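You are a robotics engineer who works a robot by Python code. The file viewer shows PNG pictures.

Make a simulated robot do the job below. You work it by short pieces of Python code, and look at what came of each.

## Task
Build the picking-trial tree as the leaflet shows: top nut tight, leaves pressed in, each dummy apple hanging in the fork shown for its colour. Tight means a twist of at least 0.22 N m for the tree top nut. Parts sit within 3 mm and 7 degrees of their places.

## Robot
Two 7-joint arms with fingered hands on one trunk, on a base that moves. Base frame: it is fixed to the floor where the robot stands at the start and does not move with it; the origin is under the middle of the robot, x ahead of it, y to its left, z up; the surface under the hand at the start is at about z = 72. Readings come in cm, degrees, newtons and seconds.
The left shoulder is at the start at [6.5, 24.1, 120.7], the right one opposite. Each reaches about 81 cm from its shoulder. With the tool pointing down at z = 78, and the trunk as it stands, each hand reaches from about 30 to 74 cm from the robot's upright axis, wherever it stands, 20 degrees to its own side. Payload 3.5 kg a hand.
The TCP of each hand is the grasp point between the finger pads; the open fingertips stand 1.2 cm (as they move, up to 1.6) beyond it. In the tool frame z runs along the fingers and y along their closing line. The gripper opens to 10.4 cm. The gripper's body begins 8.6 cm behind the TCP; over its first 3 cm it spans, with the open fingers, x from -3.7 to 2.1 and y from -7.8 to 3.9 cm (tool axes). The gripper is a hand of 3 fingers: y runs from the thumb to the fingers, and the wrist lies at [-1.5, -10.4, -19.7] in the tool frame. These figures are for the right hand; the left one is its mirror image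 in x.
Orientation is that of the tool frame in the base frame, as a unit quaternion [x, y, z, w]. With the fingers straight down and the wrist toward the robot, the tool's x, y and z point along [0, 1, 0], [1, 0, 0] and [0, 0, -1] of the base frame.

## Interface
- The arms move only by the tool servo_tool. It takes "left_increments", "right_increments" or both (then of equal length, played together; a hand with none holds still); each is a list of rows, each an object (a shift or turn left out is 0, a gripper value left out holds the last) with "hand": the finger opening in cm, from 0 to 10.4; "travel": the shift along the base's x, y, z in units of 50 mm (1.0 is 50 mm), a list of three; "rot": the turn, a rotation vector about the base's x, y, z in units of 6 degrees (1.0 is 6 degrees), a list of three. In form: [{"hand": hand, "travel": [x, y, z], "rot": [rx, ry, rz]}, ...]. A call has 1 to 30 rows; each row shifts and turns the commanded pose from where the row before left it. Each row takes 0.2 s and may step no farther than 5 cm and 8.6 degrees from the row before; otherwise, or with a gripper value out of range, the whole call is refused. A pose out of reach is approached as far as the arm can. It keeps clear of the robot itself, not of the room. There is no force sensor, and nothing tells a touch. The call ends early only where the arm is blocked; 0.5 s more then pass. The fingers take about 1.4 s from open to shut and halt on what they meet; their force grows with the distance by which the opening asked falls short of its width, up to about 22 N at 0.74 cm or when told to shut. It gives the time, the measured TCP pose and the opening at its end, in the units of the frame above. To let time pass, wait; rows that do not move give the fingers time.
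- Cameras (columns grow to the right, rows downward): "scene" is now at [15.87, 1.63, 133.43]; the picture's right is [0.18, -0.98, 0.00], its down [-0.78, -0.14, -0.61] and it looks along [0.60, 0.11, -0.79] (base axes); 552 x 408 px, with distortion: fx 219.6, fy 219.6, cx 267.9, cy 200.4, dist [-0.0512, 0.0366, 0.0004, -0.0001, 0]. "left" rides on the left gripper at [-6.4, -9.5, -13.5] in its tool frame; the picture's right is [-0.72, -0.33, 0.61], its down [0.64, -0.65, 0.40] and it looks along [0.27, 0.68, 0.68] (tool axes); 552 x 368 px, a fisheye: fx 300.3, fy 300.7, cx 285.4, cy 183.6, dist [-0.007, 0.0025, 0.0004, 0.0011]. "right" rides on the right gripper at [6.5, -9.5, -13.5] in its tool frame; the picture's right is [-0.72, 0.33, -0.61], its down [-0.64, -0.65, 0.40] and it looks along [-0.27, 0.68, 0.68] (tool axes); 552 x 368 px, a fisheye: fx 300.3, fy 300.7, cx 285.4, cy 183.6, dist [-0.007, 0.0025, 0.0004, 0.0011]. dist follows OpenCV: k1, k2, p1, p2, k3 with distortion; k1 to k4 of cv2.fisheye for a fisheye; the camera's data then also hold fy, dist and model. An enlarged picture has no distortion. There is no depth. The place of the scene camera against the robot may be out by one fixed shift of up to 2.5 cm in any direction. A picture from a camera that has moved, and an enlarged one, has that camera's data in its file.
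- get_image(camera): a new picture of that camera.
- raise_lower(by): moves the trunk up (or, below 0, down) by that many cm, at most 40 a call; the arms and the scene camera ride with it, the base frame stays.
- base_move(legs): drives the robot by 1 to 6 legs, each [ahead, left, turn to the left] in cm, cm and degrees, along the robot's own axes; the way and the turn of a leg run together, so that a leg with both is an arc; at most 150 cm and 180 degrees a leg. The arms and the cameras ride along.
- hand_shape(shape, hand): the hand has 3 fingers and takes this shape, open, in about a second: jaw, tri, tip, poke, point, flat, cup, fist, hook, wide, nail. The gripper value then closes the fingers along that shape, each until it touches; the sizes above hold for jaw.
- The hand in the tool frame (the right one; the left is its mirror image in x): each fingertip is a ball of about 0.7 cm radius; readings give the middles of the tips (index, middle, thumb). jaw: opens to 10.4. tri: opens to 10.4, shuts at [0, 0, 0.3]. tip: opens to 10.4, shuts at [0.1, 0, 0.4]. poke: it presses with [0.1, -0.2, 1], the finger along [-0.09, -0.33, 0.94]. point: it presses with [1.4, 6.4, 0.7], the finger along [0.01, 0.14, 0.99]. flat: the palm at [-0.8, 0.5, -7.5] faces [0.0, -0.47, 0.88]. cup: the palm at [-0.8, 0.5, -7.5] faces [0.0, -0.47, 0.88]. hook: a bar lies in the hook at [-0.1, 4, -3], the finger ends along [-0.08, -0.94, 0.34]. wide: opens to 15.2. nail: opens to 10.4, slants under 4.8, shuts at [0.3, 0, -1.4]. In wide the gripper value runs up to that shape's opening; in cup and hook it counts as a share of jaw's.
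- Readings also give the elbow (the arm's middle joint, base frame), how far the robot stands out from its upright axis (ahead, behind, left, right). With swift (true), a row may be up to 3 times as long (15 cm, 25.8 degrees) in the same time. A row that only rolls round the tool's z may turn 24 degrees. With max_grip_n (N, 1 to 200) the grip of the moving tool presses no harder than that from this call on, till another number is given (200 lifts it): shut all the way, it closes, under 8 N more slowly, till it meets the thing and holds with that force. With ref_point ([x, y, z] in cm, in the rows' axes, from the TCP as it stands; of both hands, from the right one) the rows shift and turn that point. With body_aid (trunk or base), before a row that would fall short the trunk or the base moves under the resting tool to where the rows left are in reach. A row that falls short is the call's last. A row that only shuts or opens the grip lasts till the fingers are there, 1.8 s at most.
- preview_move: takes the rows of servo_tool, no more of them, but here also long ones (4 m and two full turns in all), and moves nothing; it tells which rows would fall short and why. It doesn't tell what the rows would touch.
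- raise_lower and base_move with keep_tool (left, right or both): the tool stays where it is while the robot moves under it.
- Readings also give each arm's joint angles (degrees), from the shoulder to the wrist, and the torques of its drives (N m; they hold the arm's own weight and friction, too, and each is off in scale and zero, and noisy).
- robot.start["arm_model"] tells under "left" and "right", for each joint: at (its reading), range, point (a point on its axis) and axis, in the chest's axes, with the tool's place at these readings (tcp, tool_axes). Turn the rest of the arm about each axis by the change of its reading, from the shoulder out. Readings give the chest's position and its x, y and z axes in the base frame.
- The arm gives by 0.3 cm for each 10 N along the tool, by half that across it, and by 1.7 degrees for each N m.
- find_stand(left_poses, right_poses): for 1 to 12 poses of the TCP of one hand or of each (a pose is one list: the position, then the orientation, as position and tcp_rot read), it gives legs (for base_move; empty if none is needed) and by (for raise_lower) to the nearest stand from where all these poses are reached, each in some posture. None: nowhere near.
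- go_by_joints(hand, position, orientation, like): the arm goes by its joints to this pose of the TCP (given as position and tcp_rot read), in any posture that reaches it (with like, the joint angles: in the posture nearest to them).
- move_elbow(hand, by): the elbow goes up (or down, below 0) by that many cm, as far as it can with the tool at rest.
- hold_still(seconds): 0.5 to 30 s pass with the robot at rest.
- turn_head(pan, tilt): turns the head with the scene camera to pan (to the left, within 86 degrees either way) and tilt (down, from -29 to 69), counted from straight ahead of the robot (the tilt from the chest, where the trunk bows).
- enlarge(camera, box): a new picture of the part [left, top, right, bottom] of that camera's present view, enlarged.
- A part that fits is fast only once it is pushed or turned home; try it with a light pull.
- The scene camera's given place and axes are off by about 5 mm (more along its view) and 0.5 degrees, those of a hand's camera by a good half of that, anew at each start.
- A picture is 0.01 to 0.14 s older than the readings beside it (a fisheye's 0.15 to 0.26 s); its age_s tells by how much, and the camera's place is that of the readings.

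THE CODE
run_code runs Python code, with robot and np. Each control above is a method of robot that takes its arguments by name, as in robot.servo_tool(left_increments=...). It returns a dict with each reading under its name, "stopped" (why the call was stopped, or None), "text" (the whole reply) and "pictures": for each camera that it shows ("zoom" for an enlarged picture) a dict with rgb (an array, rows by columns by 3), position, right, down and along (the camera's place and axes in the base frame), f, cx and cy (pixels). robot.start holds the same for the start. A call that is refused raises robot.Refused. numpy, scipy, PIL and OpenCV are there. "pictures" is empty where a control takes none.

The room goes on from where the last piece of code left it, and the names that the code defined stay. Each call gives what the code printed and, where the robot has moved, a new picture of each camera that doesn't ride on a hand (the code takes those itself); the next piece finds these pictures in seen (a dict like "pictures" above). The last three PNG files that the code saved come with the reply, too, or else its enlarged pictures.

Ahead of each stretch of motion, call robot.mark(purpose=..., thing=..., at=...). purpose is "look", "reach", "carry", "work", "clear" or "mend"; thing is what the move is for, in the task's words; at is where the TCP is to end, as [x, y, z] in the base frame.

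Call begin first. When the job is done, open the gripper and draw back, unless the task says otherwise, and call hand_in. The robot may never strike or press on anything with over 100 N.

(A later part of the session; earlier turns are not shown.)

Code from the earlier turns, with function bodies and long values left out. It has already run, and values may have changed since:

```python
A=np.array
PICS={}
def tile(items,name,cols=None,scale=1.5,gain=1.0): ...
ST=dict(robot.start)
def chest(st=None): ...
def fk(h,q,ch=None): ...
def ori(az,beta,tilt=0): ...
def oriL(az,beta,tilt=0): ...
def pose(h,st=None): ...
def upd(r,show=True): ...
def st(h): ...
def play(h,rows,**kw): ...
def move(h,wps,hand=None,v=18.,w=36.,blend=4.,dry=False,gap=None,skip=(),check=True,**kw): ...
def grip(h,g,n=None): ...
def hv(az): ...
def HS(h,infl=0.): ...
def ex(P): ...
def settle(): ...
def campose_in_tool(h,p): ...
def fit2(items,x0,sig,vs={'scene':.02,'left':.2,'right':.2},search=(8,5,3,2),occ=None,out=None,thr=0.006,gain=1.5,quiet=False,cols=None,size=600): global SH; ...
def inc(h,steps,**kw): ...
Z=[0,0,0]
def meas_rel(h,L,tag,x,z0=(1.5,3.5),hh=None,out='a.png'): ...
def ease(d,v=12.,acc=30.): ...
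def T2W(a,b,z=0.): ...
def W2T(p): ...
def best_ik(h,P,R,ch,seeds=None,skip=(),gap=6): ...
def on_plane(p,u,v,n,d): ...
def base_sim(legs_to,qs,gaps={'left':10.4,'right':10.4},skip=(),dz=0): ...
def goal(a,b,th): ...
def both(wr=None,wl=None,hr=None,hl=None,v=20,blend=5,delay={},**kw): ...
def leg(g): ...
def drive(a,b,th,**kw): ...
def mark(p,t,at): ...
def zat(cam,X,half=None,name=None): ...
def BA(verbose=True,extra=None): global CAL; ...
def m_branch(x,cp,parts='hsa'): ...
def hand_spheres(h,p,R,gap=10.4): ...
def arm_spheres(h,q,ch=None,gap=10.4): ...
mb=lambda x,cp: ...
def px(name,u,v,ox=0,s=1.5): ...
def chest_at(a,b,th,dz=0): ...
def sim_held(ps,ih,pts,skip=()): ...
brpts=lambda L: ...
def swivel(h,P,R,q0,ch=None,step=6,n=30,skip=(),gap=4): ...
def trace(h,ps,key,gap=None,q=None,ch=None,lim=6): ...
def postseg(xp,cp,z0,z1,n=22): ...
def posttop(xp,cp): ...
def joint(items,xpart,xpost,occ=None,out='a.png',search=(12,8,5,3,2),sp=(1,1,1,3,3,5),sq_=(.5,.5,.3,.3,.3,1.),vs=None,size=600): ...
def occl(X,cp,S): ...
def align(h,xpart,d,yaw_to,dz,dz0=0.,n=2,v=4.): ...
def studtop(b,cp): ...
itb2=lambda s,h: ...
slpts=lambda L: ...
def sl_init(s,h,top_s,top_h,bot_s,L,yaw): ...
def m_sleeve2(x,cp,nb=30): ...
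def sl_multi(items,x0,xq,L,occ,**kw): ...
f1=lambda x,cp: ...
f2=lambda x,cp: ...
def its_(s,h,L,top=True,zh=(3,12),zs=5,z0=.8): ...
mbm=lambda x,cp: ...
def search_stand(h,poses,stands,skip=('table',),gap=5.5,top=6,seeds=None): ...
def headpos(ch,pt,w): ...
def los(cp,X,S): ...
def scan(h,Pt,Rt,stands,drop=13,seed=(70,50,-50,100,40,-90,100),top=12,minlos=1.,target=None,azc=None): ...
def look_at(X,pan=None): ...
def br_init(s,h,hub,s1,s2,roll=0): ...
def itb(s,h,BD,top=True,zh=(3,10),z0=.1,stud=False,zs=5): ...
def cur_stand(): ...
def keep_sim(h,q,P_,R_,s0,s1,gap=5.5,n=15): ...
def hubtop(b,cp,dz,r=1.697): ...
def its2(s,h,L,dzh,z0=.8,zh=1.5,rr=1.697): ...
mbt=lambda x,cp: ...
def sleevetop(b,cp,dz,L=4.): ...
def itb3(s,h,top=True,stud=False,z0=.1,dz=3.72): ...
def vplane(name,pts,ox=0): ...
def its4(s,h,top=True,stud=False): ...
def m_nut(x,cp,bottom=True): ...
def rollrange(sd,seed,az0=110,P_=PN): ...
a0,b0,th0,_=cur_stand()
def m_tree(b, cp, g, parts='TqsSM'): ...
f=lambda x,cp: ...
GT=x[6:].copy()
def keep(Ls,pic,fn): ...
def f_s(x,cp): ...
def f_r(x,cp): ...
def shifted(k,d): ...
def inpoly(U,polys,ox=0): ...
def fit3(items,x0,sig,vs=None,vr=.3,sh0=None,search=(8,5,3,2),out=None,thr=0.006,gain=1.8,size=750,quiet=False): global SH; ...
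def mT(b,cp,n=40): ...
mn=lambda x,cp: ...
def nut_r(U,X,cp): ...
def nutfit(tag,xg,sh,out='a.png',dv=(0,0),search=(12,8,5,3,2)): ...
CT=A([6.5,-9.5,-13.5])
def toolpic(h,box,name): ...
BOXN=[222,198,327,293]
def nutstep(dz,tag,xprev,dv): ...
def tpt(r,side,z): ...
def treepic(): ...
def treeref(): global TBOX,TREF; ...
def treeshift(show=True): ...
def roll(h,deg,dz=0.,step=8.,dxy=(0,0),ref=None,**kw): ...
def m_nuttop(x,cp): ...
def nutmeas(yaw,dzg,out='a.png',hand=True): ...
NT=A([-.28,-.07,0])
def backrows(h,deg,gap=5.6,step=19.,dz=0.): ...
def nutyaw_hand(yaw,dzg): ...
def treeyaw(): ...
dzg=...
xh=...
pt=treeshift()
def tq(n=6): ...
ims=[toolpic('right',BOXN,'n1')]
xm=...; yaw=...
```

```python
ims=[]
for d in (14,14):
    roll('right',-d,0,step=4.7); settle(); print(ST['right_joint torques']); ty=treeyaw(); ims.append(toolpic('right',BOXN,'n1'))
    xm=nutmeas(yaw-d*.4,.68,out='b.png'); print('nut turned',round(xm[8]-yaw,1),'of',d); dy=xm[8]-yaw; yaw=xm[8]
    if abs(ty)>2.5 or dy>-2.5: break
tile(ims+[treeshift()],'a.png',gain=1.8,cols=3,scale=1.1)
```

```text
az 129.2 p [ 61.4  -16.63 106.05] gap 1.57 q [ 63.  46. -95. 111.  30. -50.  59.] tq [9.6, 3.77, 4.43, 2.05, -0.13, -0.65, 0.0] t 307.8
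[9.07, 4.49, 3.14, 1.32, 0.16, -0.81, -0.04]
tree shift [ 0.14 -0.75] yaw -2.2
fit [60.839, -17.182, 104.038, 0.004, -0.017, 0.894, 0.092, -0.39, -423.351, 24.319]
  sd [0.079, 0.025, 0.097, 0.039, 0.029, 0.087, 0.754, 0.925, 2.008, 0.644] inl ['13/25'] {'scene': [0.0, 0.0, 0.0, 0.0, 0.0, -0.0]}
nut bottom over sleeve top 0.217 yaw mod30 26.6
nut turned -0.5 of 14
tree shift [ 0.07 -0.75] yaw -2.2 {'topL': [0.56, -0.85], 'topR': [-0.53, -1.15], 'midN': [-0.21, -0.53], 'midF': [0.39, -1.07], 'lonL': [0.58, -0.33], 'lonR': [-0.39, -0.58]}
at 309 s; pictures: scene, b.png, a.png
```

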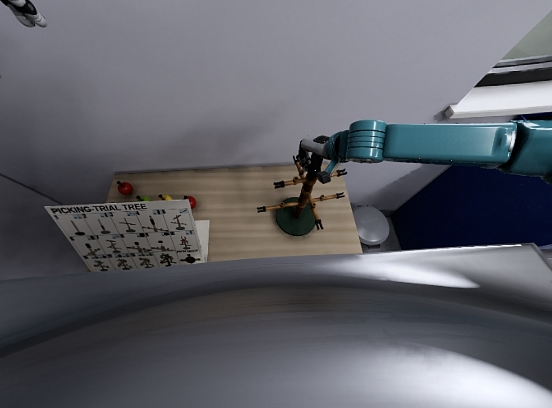

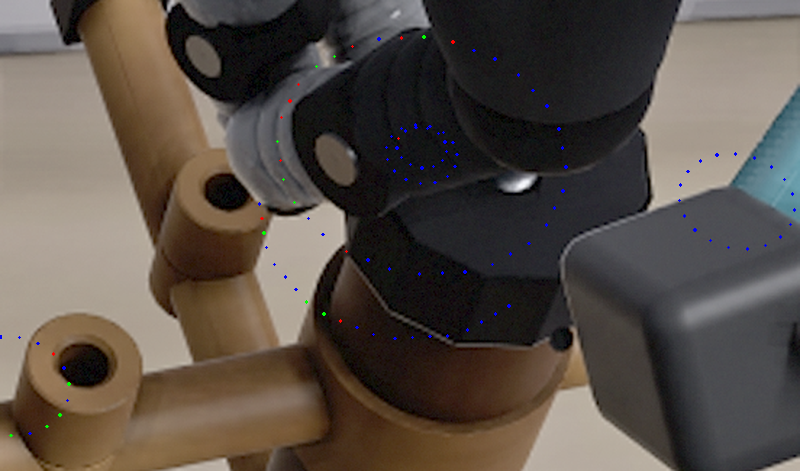

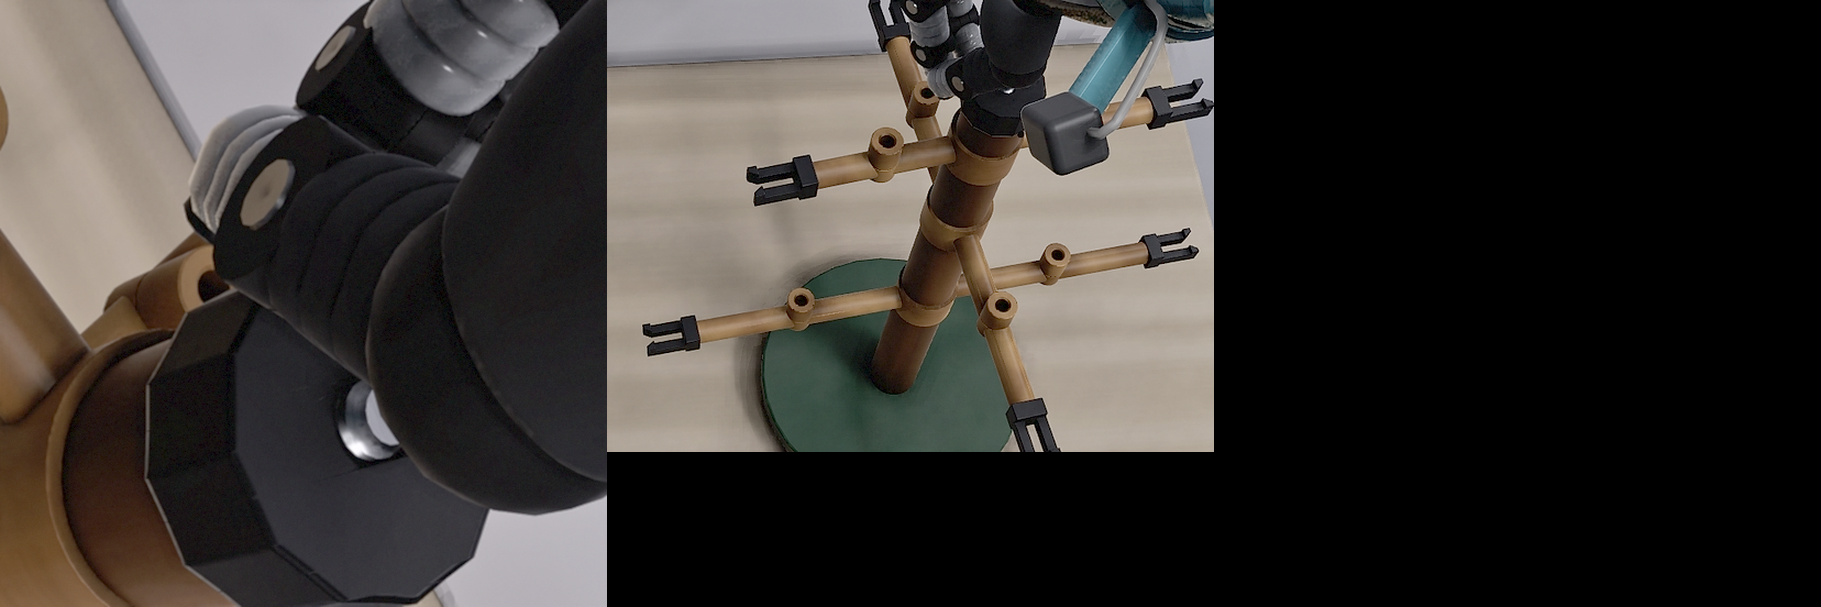

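```python
print(ST['right_fingertips'],ST['right_finger_gap']); p,R=pose('right'); print(p,R.T.round(2))
print([ (p+R@A(t)).round(2).tolist() for t in ST['right_fingertips']])
a=zat('right',[61.05,-17.6,106],85); b=zat('scene',[61.05,-17.6,107],16); c=zat('left',[61.05,-17.6,106],30)
tile([a,b,c],'a.png',gain=1.8,cols=2)
```

```text
[[0.28, 0.27, 0.19], [-1.03, 0.9, 0.33], [0.97, 0.17, -0.18]] 0.74
[ 61.42 -16.41 106.1 ] [[-0.63  0.78 -0.  ]
 [ 0.78  0.63  0.01]
 [ 0.01  0.01 -1.  ]]
[[61.45, -16.02, 105.91], [62.77, -16.64, 105.78], [60.94, -15.55, 106.28]]
at 309 s; pictures: a.png
```

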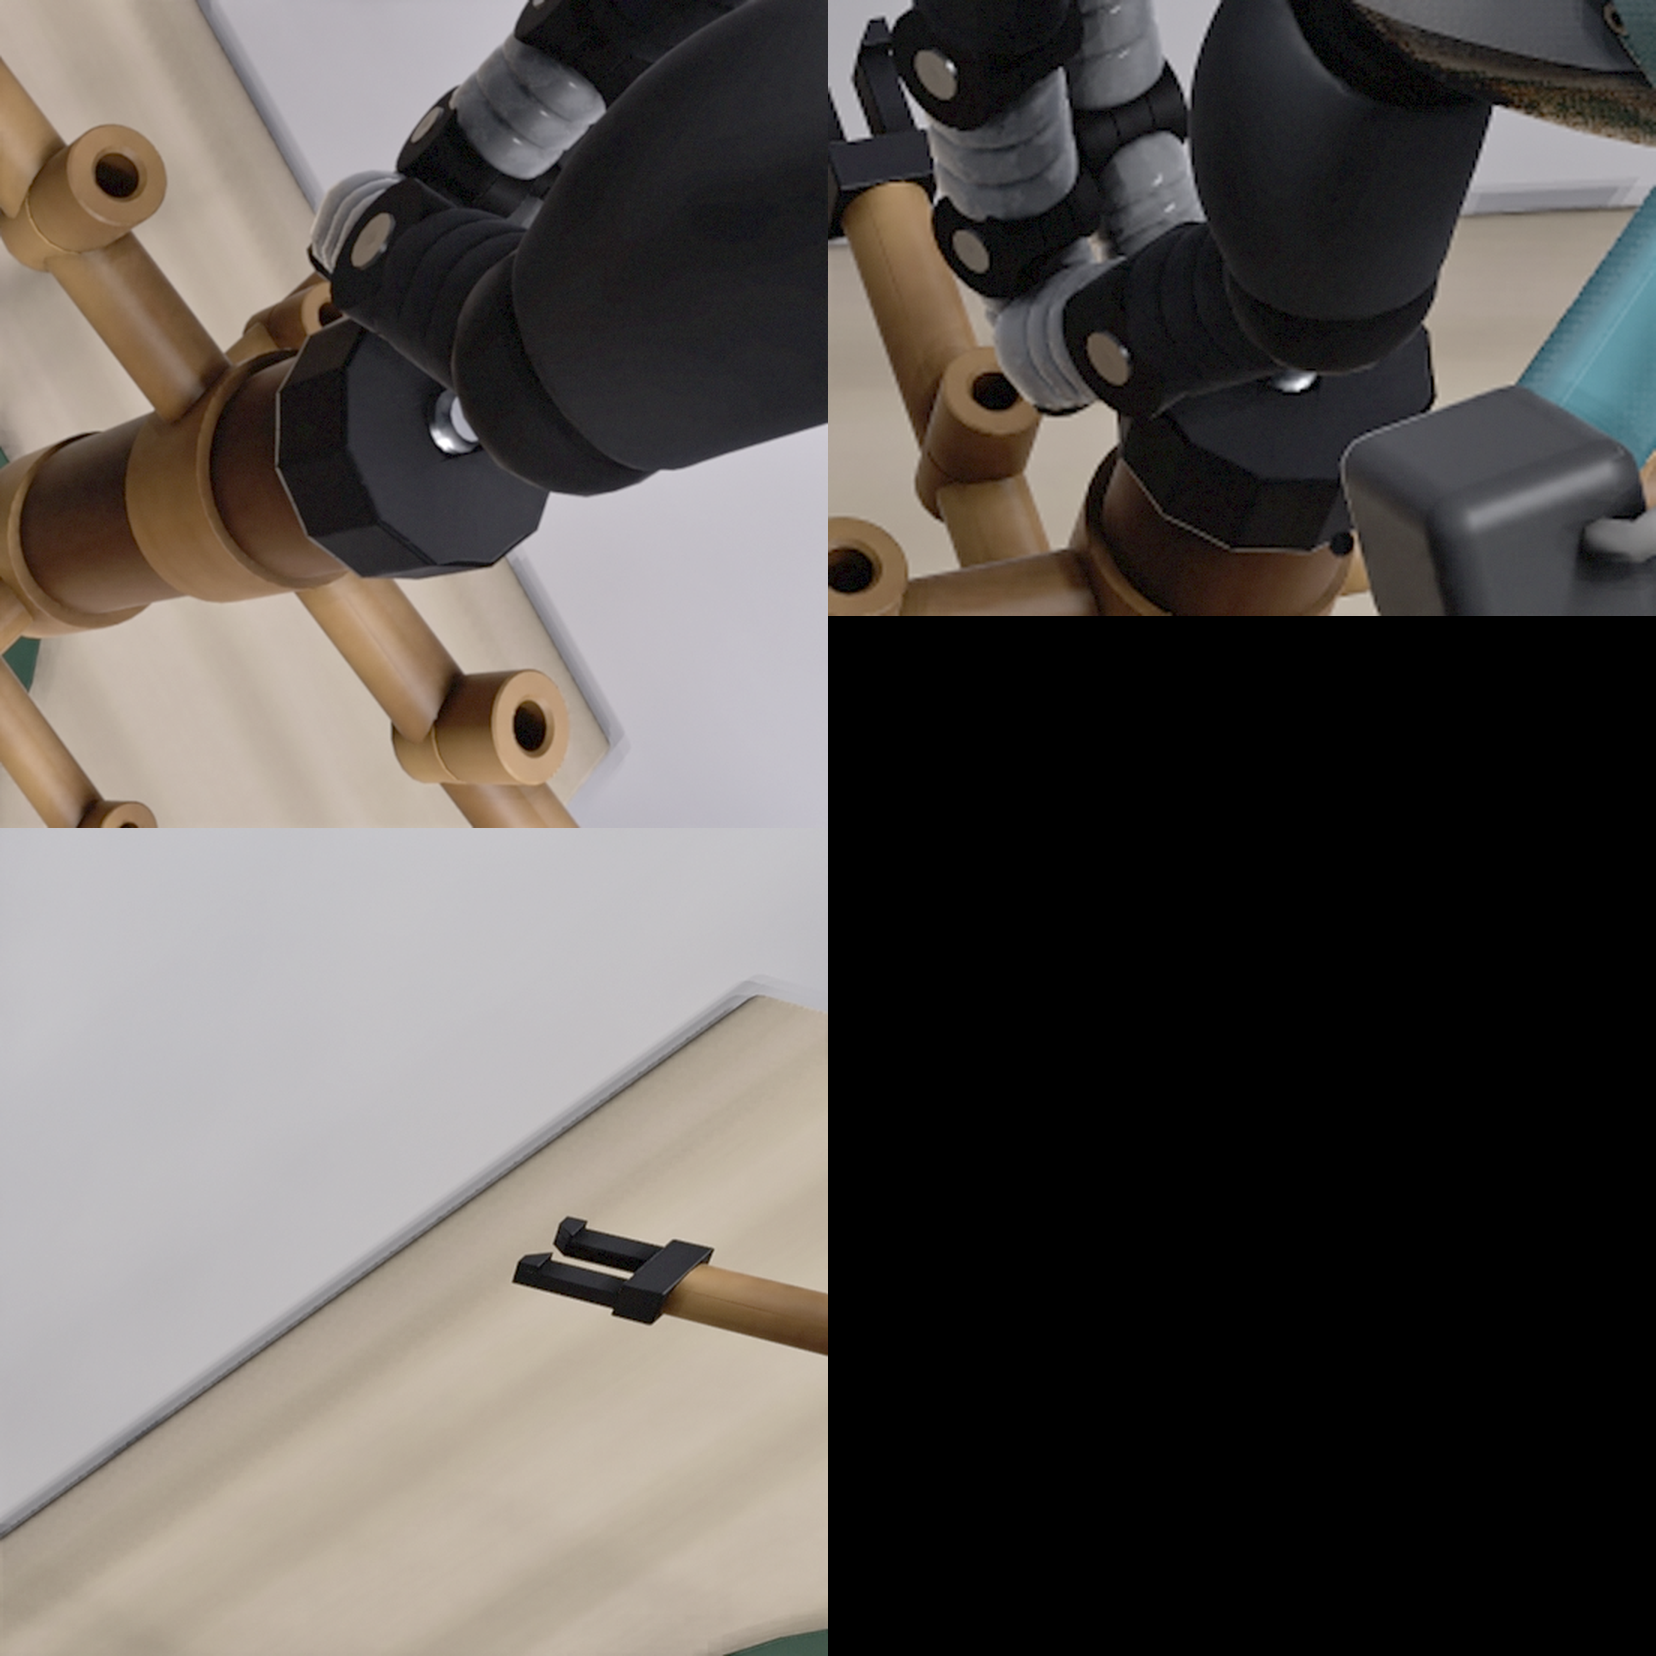

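```python
mark('mend','tree top nut',[61.2,-15,108.5])
inc('right',[([0,.35,0],Z,1),([0,.8,.1],Z,3),([0,.5,.3],Z,2),([0,.1,.7],Z,1),([0,0,1.2],Z,1)])
grip('right',5.6,200); settle()
pt=treeshift(); 
a=zat('right',[61.05,-17.2,105.5],75,'r40'); b=zat('scene',[61.05,-17.2,105],18,'s40')
tile([a,b,pt],'a.png',gain=1.8,cols=2)
```

```text
right at [ 61.15 -15.2  108.19] gap 0.01 tq [11.78, 1.86, 5.67, 2.58, -0.34, 0.43, 0.0]
gap 5.22 [[0.67, 3.41, 0.39], [-1.09, 3.56, 0.4], [-0.13, -3.56, 0.3]] p [ 61.11 -15.19 108.16]
tree shift [0.11 0.01] yaw -1.8 {'topL': [0.52, 0.19], 'topR': [-0.29, -0.14], 'midN': [-0.05, 0.31], 'midF': [0.23, -0.3], 'lonL': [0.45, 0.14], 'lonR': [-0.21, -0.13]}
at 313 s; pictures: scene, a.png
```

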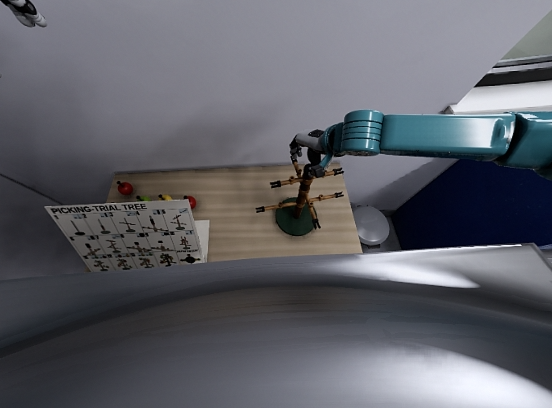

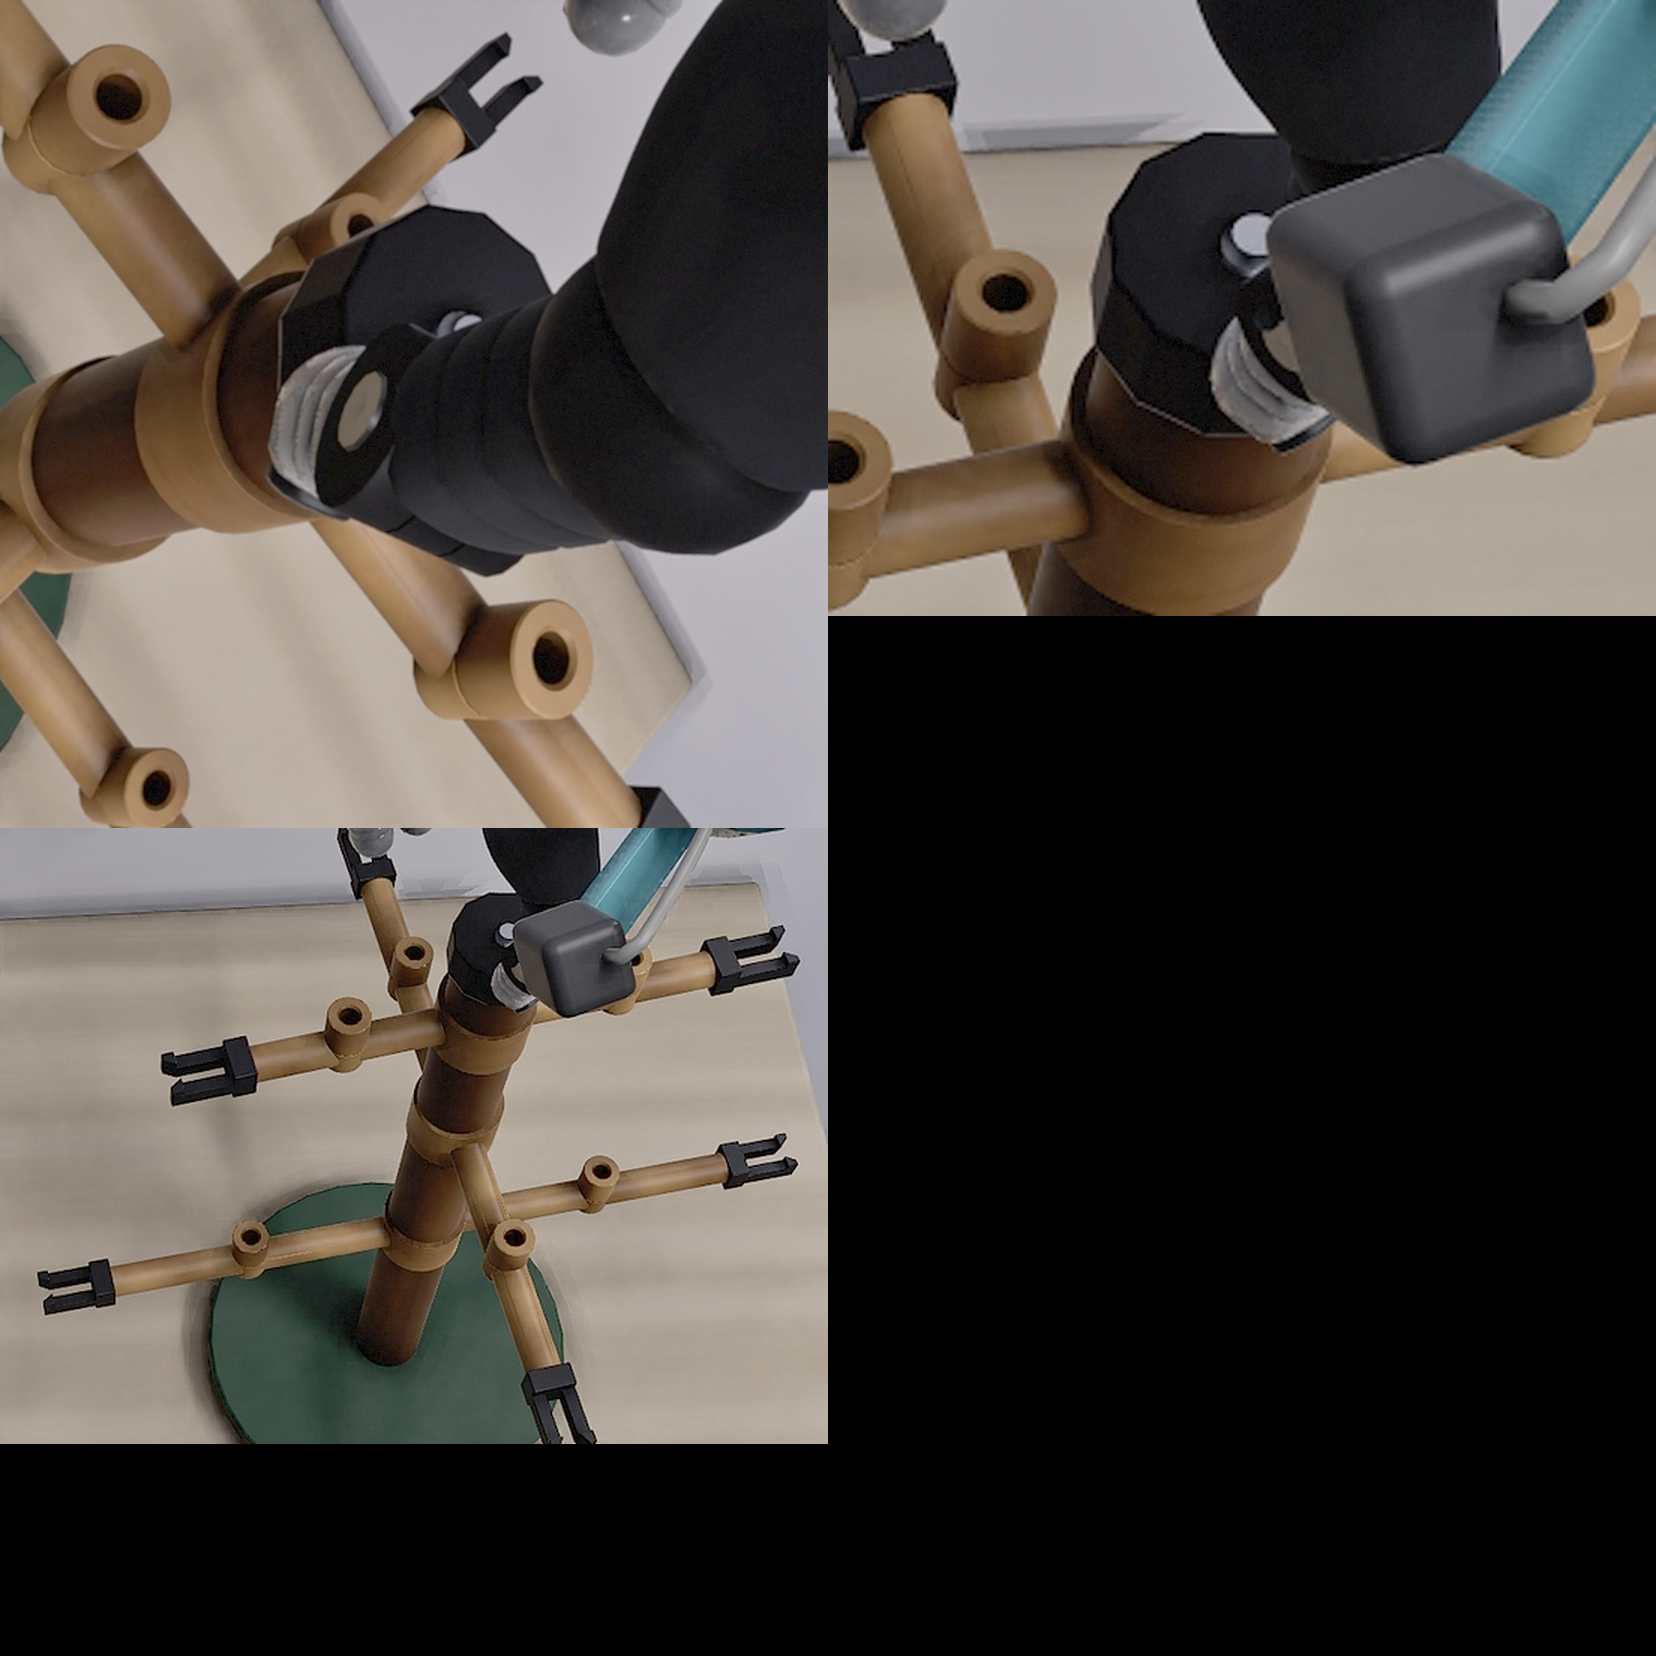

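```python
p,R=pose('right')
xm=nutmeas(-425,.68,out='b.png'); yaw=xm[8]
azt=90+((yaw+15)%30)+90   # thumb on a flat
print('az',azt)
Rt=ori(azt+6,90); C=A([61.06,-17.2,0]); Pt=C-Rt@NT+[0,0,105.65]
mark('work','tree top nut',Pt)
move('right',[(Pt+[0,0,2.4],Rt),(Pt+[0,0,1.2],Rt),(Pt,ori(azt,90))],check=False,v=10,w=40,blend=1.); settle()
pb=toolpic('right',BOXN,'n1'); xm=nutmeas(yaw,.68,out='b.png'); yaw=xm[8]
xh=nutyaw_hand(yaw,.68); p,R=pose('right'); print('nut in tool',R.T@(xh[:3]-p),xh[5])
tile([pb],'a.png',gain=1.8,scale=1.1)
```

```text
fit [61.151, -17.096, 104.075, -0.007, -0.057, 0.683, 0.11, -0.3, -426.107, 22.47]
  sd [0.081, 0.024, 0.097, 0.039, 0.029, 0.099, 1.484, 1.485, 1.775, 0.671] inl ['15/16'] {'scene': [-0.0, -0.0, -0.0, -0.0, 0.0, 0.0]}
nut bottom over sleeve top 0.006 yaw mod30 23.9
az 188.89258491339103
right at [ 60.76 -16.96 105.57] err [-0.01  0.24 -0.08] [-0.03  0.34  0.17] gap 5.23 q [  74.   42. -103.   88.  111.  -40.  -58.] t 315.1
fit [61.137, -17.151, 103.982, 0.026, 0.004, 0.681, 1.818, 1.261, -426.892, 21.53]
  sd [0.039, 0.009, 0.054, 0.035, 0.01, 0.048, 0.334, 0.244, 0.638, 0.073] inl ['82/103'] {'scene': [-0.0, -0.0, 0.0, -0.0, 0.0, 0.0]}
nut bottom over sleeve top 0.004 yaw mod30 23.1
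nut in tool [-0.33 -0.32  0.86] -427.12575887184613
at 316 s; pictures: scene, b.png, c.png, a.png
```

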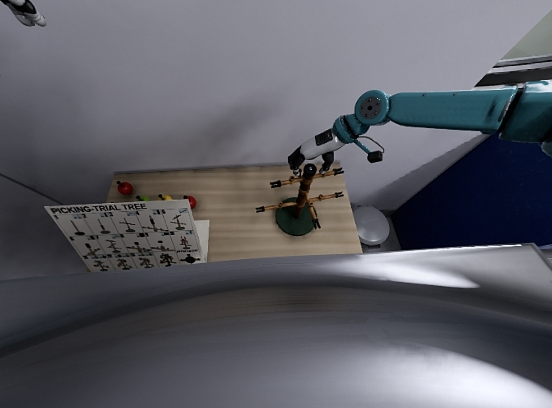

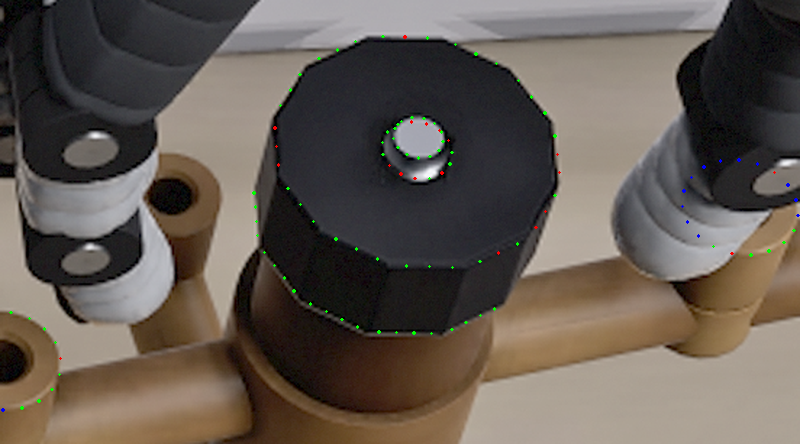

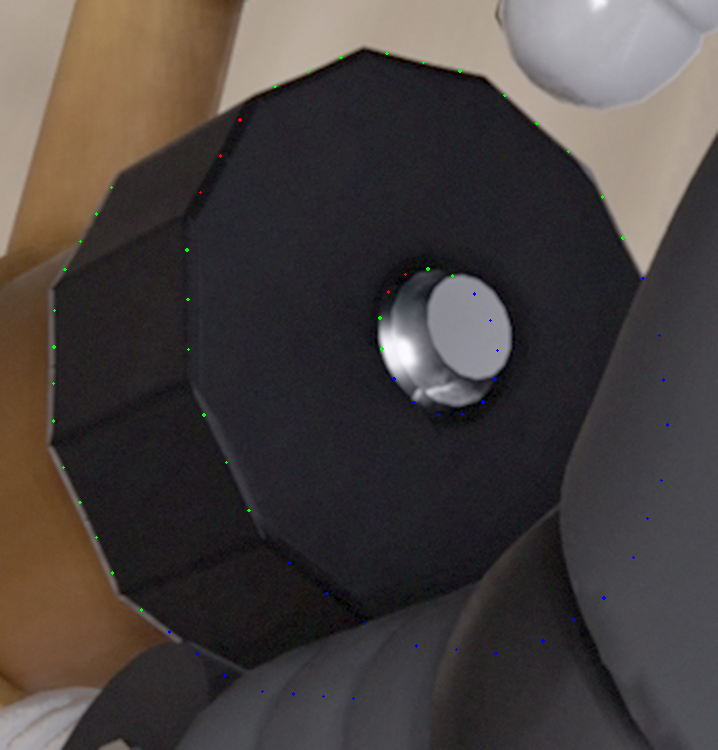

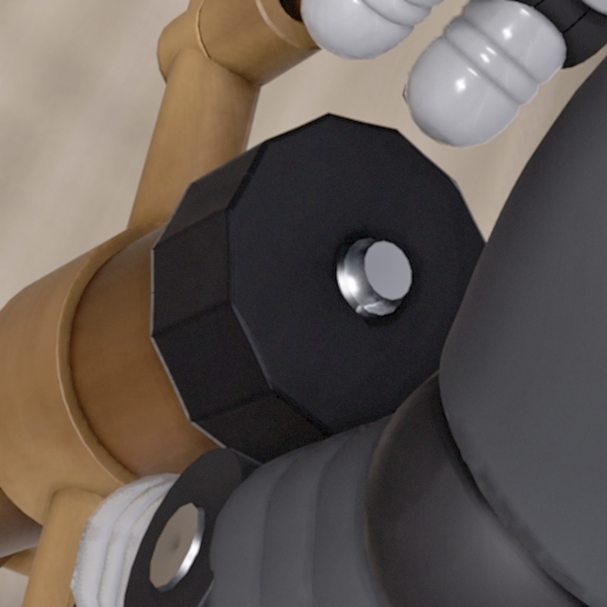

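```python
p,R=pose('right')
inc('right',[(R@A([-.05,-.22,0]),Z,1)]); T0=[ST['right_joint torques']]; settle(); T0.append(ST['right_joint torques'])
grip('right',0,200); T1=[ST['right_joint torques']]; print(T0,T1)
ims=[toolpic('right',BOXN,'n1')]
roll('right',-18,-.03,step=6); T2=[ST['right_joint torques']]; print(ST['right_fingertips']); settle(); T2.append(ST['right_joint torques']); print(T2,ST['right_fingertips'])
ims.append(toolpic('right',BOXN,'n1')); ty=treeyaw()
xm=nutmeas(yaw-8,.68,out='b.png'); print('nut turned',xm[8]-yaw)
tile(ims,'a.png',gain=1.8,scale=1.3)
```

```text
right at [ 60.82 -17.45 105.63] gap 5.23 tq [12.27, 1.72, 5.77, 1.59, 0.33, 0.4, 0.1]
gap 2.74 [[0.6, 1.97, 0.38], [-1.09, 2.21, 0.4], [0.13, -2.14, 0.28]] p [ 60.79 -17.41 105.61]
[[12.27, 1.72, 5.77, 1.59, 0.33, 0.4, 0.1], [13.64, 0.92, 6.08, 0.97, 0.36, 0.37, 0.1]] [[13.31, 2.05, 5.84, 0.96, 0.35, 0.38, 0.12]]
az 171.7 p [ 60.7  -17.06 105.53] gap 2.54 q [  79.   45. -112.   97.   93.  -26.  -24.] tq [15.41, 2.5, 6.66, -0.87, -0.31, 0.82, 0.14] t 319.3
[[0.72, 1.75, 0.29], [-0.96, 2.36, 0.43], [-0.41, -2.09, 0.33]]
[[15.41, 2.5, 6.66, -0.87, -0.31, 0.82, 0.14], [14.83, 2.44, 6.54, -0.94, 0.02, 0.51, 0.15]] [[0.79, 1.89, 0.29], [-1.13, 2.29, 0.48], [-0.16, -2.08, 0.36]]
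tree shift [0.19 0.06] yaw -5.5
fit [61.185, -17.001, 104.143, -0.019, 0.007, 0.731, 1.693, 1.51, -429.8, 22.551]
  sd [0.062, 0.013, 0.081, 0.038, 0.014, 0.05, 0.458, 0.299, 0.0, 0.155] inl ['63/83'] {'scene': [-0.0, 0.0, -0.0, -0.0, -0.0, 0.0]}
nut bottom over sleeve top 0.055 yaw mod30 20.2
nut turned -2.9080274250910065
at 320 s; pictures: scene, b.png, a.png
```

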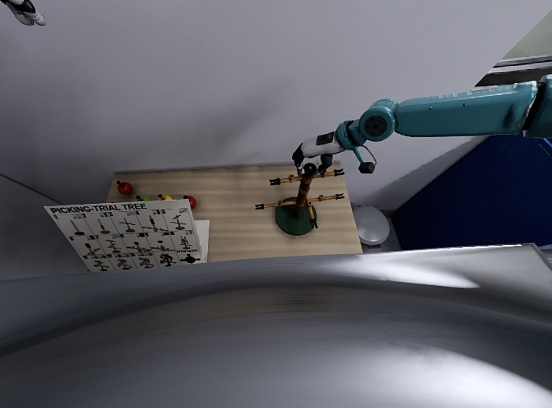

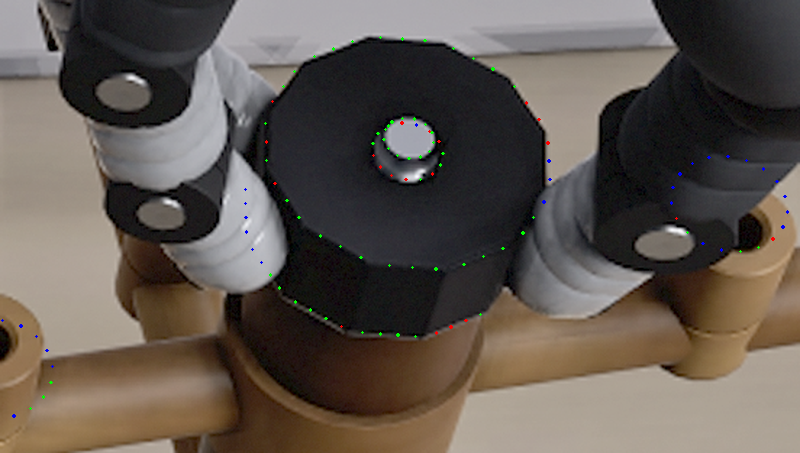

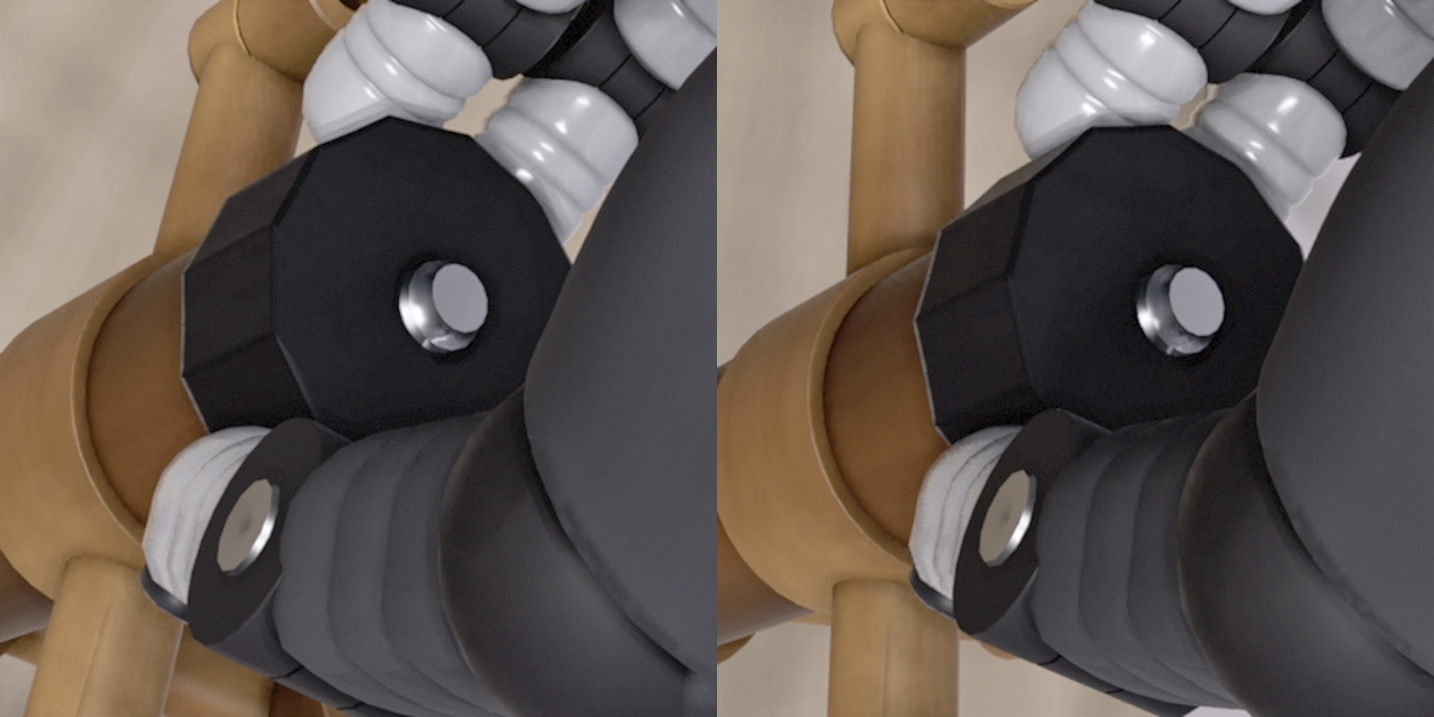

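```python
qT=A(ST['right_joint angles']); TT=A(T2)
grip('right',5.2,200); B=[ST['right_joint torques']]; settle(); B.append(ST['right_joint torques']); B=A(B); print(B)
def jac(h,q,X):
    p_,R_,pts,axs=fk(h,q); return np.vstack([np.cross(axs,(X-pts)/100).T,axs.T])
J=jac('right',qT,A([61.1,-17.15,105.4])); print(J.T.round(2))
for t in TT:
    W=1/A([.8,.8,.5,.5,.12,.12,.04]); Aw=np.vstack([J.T*W[:,None],np.diag(1/A([20,20,20,.15,.15,2]))]); w=np.linalg.lstsq(Aw,np.r_[(t-B.mean(0))*W,np.zeros(6)],rcond=None)[0]
    print(w.round(2),np.sqrt(np.diag(np.linalg.inv(Aw.T@Aw))).round(2))
pt=treeshift()
zat('scene',[61.05,-17.2,92],52,'s41')
tile([PICS['s41'],TREF],'a.png',gain=1.6)
```

```text
gap 5.11 [[0.58, 3.38, 0.32], [-1.1, 3.26, 0.41], [-0.01, -3.44, 0.25]] p [ 60.93 -17.25 105.81]
[[12.87  0.84  5.47  0.98  0.19  0.58  0.07]
 [12.61  0.92  5.55  0.68  0.15  0.59  0.04]]
[[ 0.39  0.09  0.4   0.22 -0.98  0.  ]
 [ 0.19 -0.44 -0.02 -0.2  -0.04 -0.98]
 [ 0.24  0.28  0.35  0.83 -0.54 -0.14]
 [-0.4   0.22  0.08  0.38  0.36  0.85]
 [-0.11  0.06  0.03  0.3   0.82 -0.48]
 [ 0.12  0.17  0.09  0.85 -0.46 -0.25]
 [-0.03  0.01  0.01  0.08  0.6  -0.8 ]]
[ 3.48 -2.68  2.93 -0.06 -0.03 -0.29] [0.93 1.23 1.75 0.14 0.15 0.11]
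[ 1.85 -3.82  4.18 -0.03  0.04 -0.2 ] [0.93 1.23 1.75 0.14 0.15 0.11]
tree shift [0.2 0.1] yaw -5.3 {'topL': [1.3, 0.53], 'topR': [-0.58, -0.21], 'midN': [-0.83, 0.85], 'lonL': [1.48, 0.59], 'lonR': [-0.79, -0.28]}
at 322 s; pictures: scene, a.png
```

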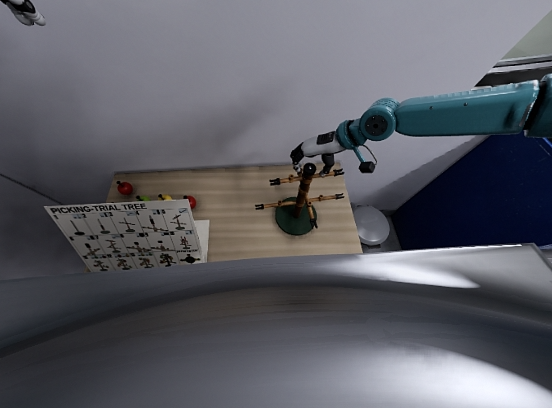

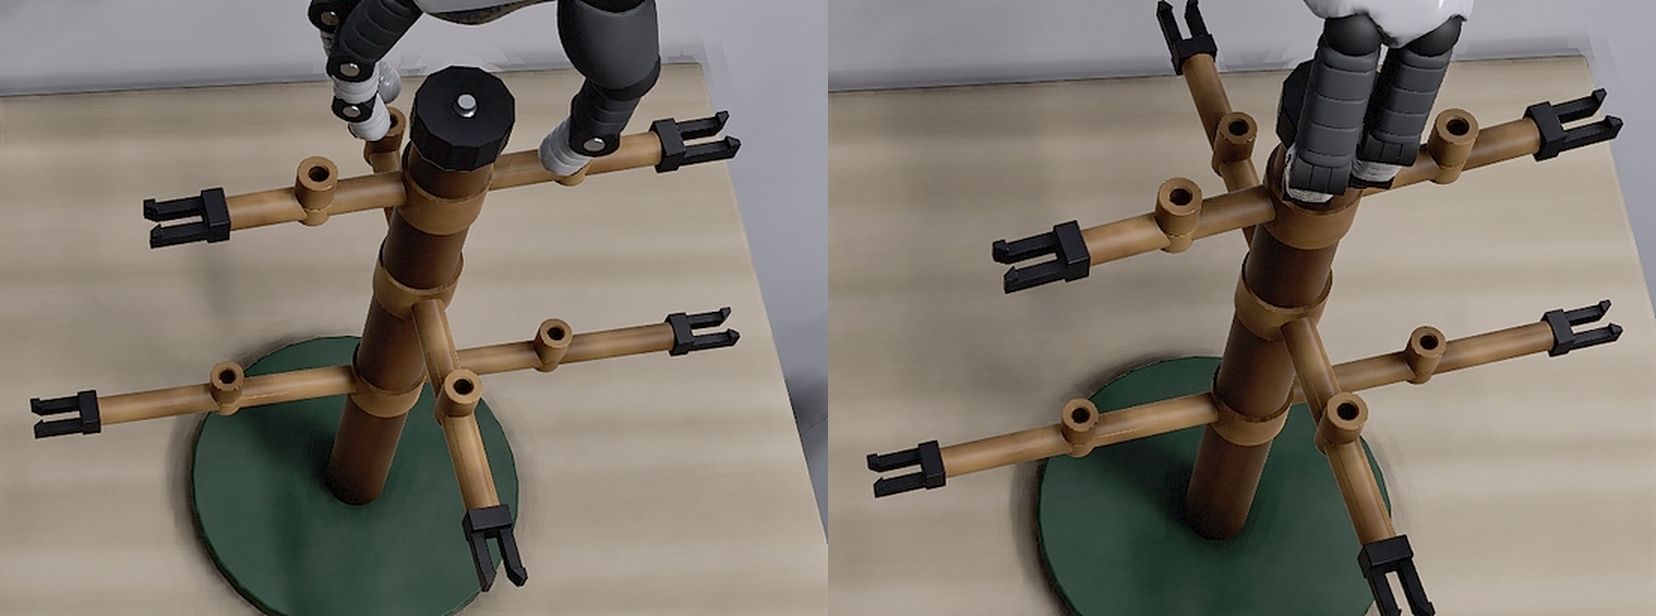

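```python
def wrench(q,d,X=A([61.1,-17.15,105.4]),h='right',sm=.15):
    J=jac(h,A(q,float),X); W=1/A([.6,.6,.5,.5,.12,.12,.04]); Aw=np.vstack([J.T*W[:,None],np.diag(1/A([20,20,20,sm,sm,2]))]); w=np.linalg.lstsq(Aw,np.r_[d*W,np.zeros(6)],rcond=None)[0]
    print(w.round(2),np.sqrt(np.diag(np.linalg.inv(Aw.T@Aw))).round(2)); return w
b0_=B.mean(0)
for sm in(.15,.05):
    print('tight168'); wrench([78,46,-110,99,84,-26,-14],A([13.59,.88,7.67,.89,-.04,1.52,.28])-b0_,sm=sm)
    print('free169'); wrench([80,46,-112,99,88,-26,-17],A([13.75,.77,7.02,.84,-.05,1.37,.12])-b0_,sm=sm)
    print('last'); wrench(qT,TT.mean(0)-b0_,sm=sm)
st('left'); ch=chest()
PYn=24.2-4.7; Cn=A([61.2,-17.07,0])
for name,Pl,azs,bs in [('trunk z98',Cn+[0,0,97.9],(PYn-45,),(20,30,40)),('midN r4',Cn+4*hv(PYn+180)+[0,0,94.5],(PYn,),(45,60)),('lonL',Cn+10.5*hv(PYn+90)+[0,0,85.3],(PYn-90,PYn-60),(45,60,75)),('topL',Cn+7*hv(PYn+90)+[0,0,101.3],(PYn-90,PYn-70),(20,35,50))]:
    for az in azs:
        for b in bs:
            for dzz in (24,14):
                r=best_ik('left',Pl,oriL(az,b),chest_at(a0,b0,th0,dzz),skip=('post','slM','brL','brM','brT'),gap=4)
                print(name,round(az),b,dzz,r[0] if r else None)
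```

```text
tight168
[ 2.7   3.05  0.31  0.   -0.08 -0.36] [0.94 1.06 1.53 0.14 0.15 0.11]
free169
[ 2.35  2.41  0.24  0.01 -0.06 -0.15] [0.91 1.04 1.51 0.14 0.15 0.11]
last
[ 2.67 -3.05  3.5  -0.06  0.01 -0.24] [0.93 1.06 1.51 0.14 0.15 0.11]
tight168
[ 2.97  3.14  0.21  0.   -0.01 -0.33] [0.76 0.92 1.52 0.05 0.05 0.07]
free169
[ 2.55  2.49  0.16  0.   -0.01 -0.13] [0.73 0.91 1.5  0.05 0.05 0.07]
last
[ 2.57 -3.26  3.53 -0.01  0.   -0.24] [0.72 0.93 1.5  0.05 0.05 0.07]
left p [ 49.83  25.69 140.1 ] z [-0.  0. -1.] y [ 0.98  0.22 -0.  ] gap 10.38 q [  68.   56.  -27.  124.   69. -111.   46.] elbow [ 25.  39. 141.] t 321.8
trunk z98 -26 20 24 None
trunk z98 -26 20 14 (0, array([ -1., -22., -45.,  70., -89., -50., 159.]), {})
trunk z98 -26 30 24 (0, array([ 13., -22., -57.,  43., -75., -58., 172.]), {})
trunk z98 -26 30 14 (1, array([  2., -22., -48.,  74., -73., -58., 141.]), {})
trunk z98 -26 40 24 (0, array([ 15., -22., -58.,  48., -61., -63., 155.]), {})
trunk z98 -26 40 14 (1, array([  8., -22., -53.,  75., -60., -70., 130.]), {})
midN r4 20 45 24 None
midN r4 20 45 14 None
midN r4 20 60 24 None
midN r4 20 60 14 None
lonL -70 45 24 (24, array([ 15.,   1., -46.,  44.,  75.,   1.,  -2.]), {})
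lonL -70 45 14 (9, array([ -4., -14.,  -9.,  81.,  24., -33.,  10.]), {})
lonL -70 60 24 (7, array([  6., -16., -11.,  53.,  -2., -18.,  26.]), {})
lonL -70 60 14 (5, array([ -3., -18., -14.,  84.,  -5., -41.,  25.]), {})
lonL -70 75 24 (2, array([  8., -21., -12.,  52., -37., -28.,  49.]), {})
lonL -70 75 14 (3, array([  0., -20., -21.,  82., -27., -51.,  37.]), {})
lonL -40 45 24 (5, array([   4.,  -18.,  -19.,   42., -106.,  -21.,  161.]), {})
lonL -40 45 14 (1, array([-11., -22., -16.,  80., -52., -24.,  92.]), {})
lonL -40 60 24 (1, array([  6., -22., -16.,  46., -76., -31., 119.]), {})
lonL -40 60 14 (1, array([ -6., -22., -23.,  80., -52., -45.,  86.]), {})
lonL -40 75 24 (0, array([ 16., -22., -31.,  36., -57., -50., 110.]), {})
lonL -40 75 14 (0, array([  4., -22., -30.,  72., -51., -65.,  84.]), {})
topL -70 20 24 (13, array([ -2., -10., -14.,  77.,  69., -28.,  -9.]), {})
topL -70 20 14 (7, array([ -7., -16., -11., 101.,  40., -43.,  17.]), {})
topL -70 35 24 (8, array([ -4., -15., -13.,  87.,  29., -35.,  15.]), {})
topL -70 35 14 (3, array([ -5., -20., -15., 107.,  16., -53.,  26.]), {})
topL -70 50 24 (4, array([ -3., -19., -16.,  91.,   2., -44.,  27.]), {})
topL -70 50 14 (1, array([ -2., -22., -20., 108.,  -4., -63.,  31.]), {})
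topL -50 20 24 (10, array([ -9., -13., -21.,  80.,  12.,  -3.,  49.]), {})
topL -50 20 14 (4, array([-15., -19., -21., 103.,   1., -22.,  53.]), {})
topL -50 35 24 (1, array([-12., -22., -17.,  88., -14., -21.,  56.]), {})
topL -50 35 14 (0, array([-13., -22., -24., 108., -18., -41.,  58.]), {})
topL -50 50 24 (1, array([ -8., -22., -23.,  91., -33., -40.,  66.]), {})
topL -50 50 14 (2, array([ -5., -21., -31., 107., -31., -61.,  64.]), {})
at 322 s; pictures: none, as the robot has not moved
```

```python
def nutmeas(yaw,dzg,out='a.png',ty=None):
    global XS
    zat('scene',[*XS[:2],105],17,'sN'); S=HS('right',-.05)
    def mod(x,cp):
        b=[*x[:3],0,0,x[9]]; n=[*(x[:3]+x[3:6]),*x[6:9]]
        return m_nuttop(n,cp)+m_tree(b,cp,GT,'sS')
    x=fit3([('sN',mod,lambda U,X,cp:occl(X,cp,S))],[*XS[:3],0,0,dzg,1,1,yaw,XS[3] if ty is None else ty],[.3,.3,.03,.04,.04,.03,1.5,1.5,8,3],vs={'scene':.001},vr=.001,out=out,search=(14,8,5,3,2),size=800)
    XS=[x[0],x[1],104.03,x[9]]; print('nut-tree yaw',round(x[8]-x[9],1)); return x
XS=[61.22,-17.08,104.03,17.8]
xm=nutmeas(-431,.68,out='b.png'); yaw=xm[8]
xh=nutyaw_hand(yaw,.68); p,R=pose('right'); print('nut in tool',R.T@(xh[:3]-p),xh[5],'scene:',R.T@(xm[:3]+xm[3:6]-p))
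pb=toolpic('right',BOXN,'n1')
# nut against the camera (free of pose noise)
c=PICS['rN']; print('nut from camera, tool axes',R.T@(xh[:3]-A(c['position']))+CT)
tile([pb],'a.png',gain=1.8,scale=1.1)
```

```text
fit [61.24, -16.994, 104.059, 0.017, 0.009, 0.7, 1.595, 1.314, -429.678, 17.99]
  sd [0.021, 0.006, 0.028, 0.021, 0.01, 0.026, 0.351, 0.244, 0.0, 0.114] inl ['75/93'] {'scene': [-0.0, 0.0, -0.0, -0.0, -0.0, 0.0]}
nut-tree yaw -447.7
nut in tool [-0.46  0.2   1.15] -430.6641223140321 scene: [-0.31  0.3   1.04]
nut from camera, tool axes [-0.26  0.21  1.05]
at 322 s; pictures: b.png, c.png, a.png
```

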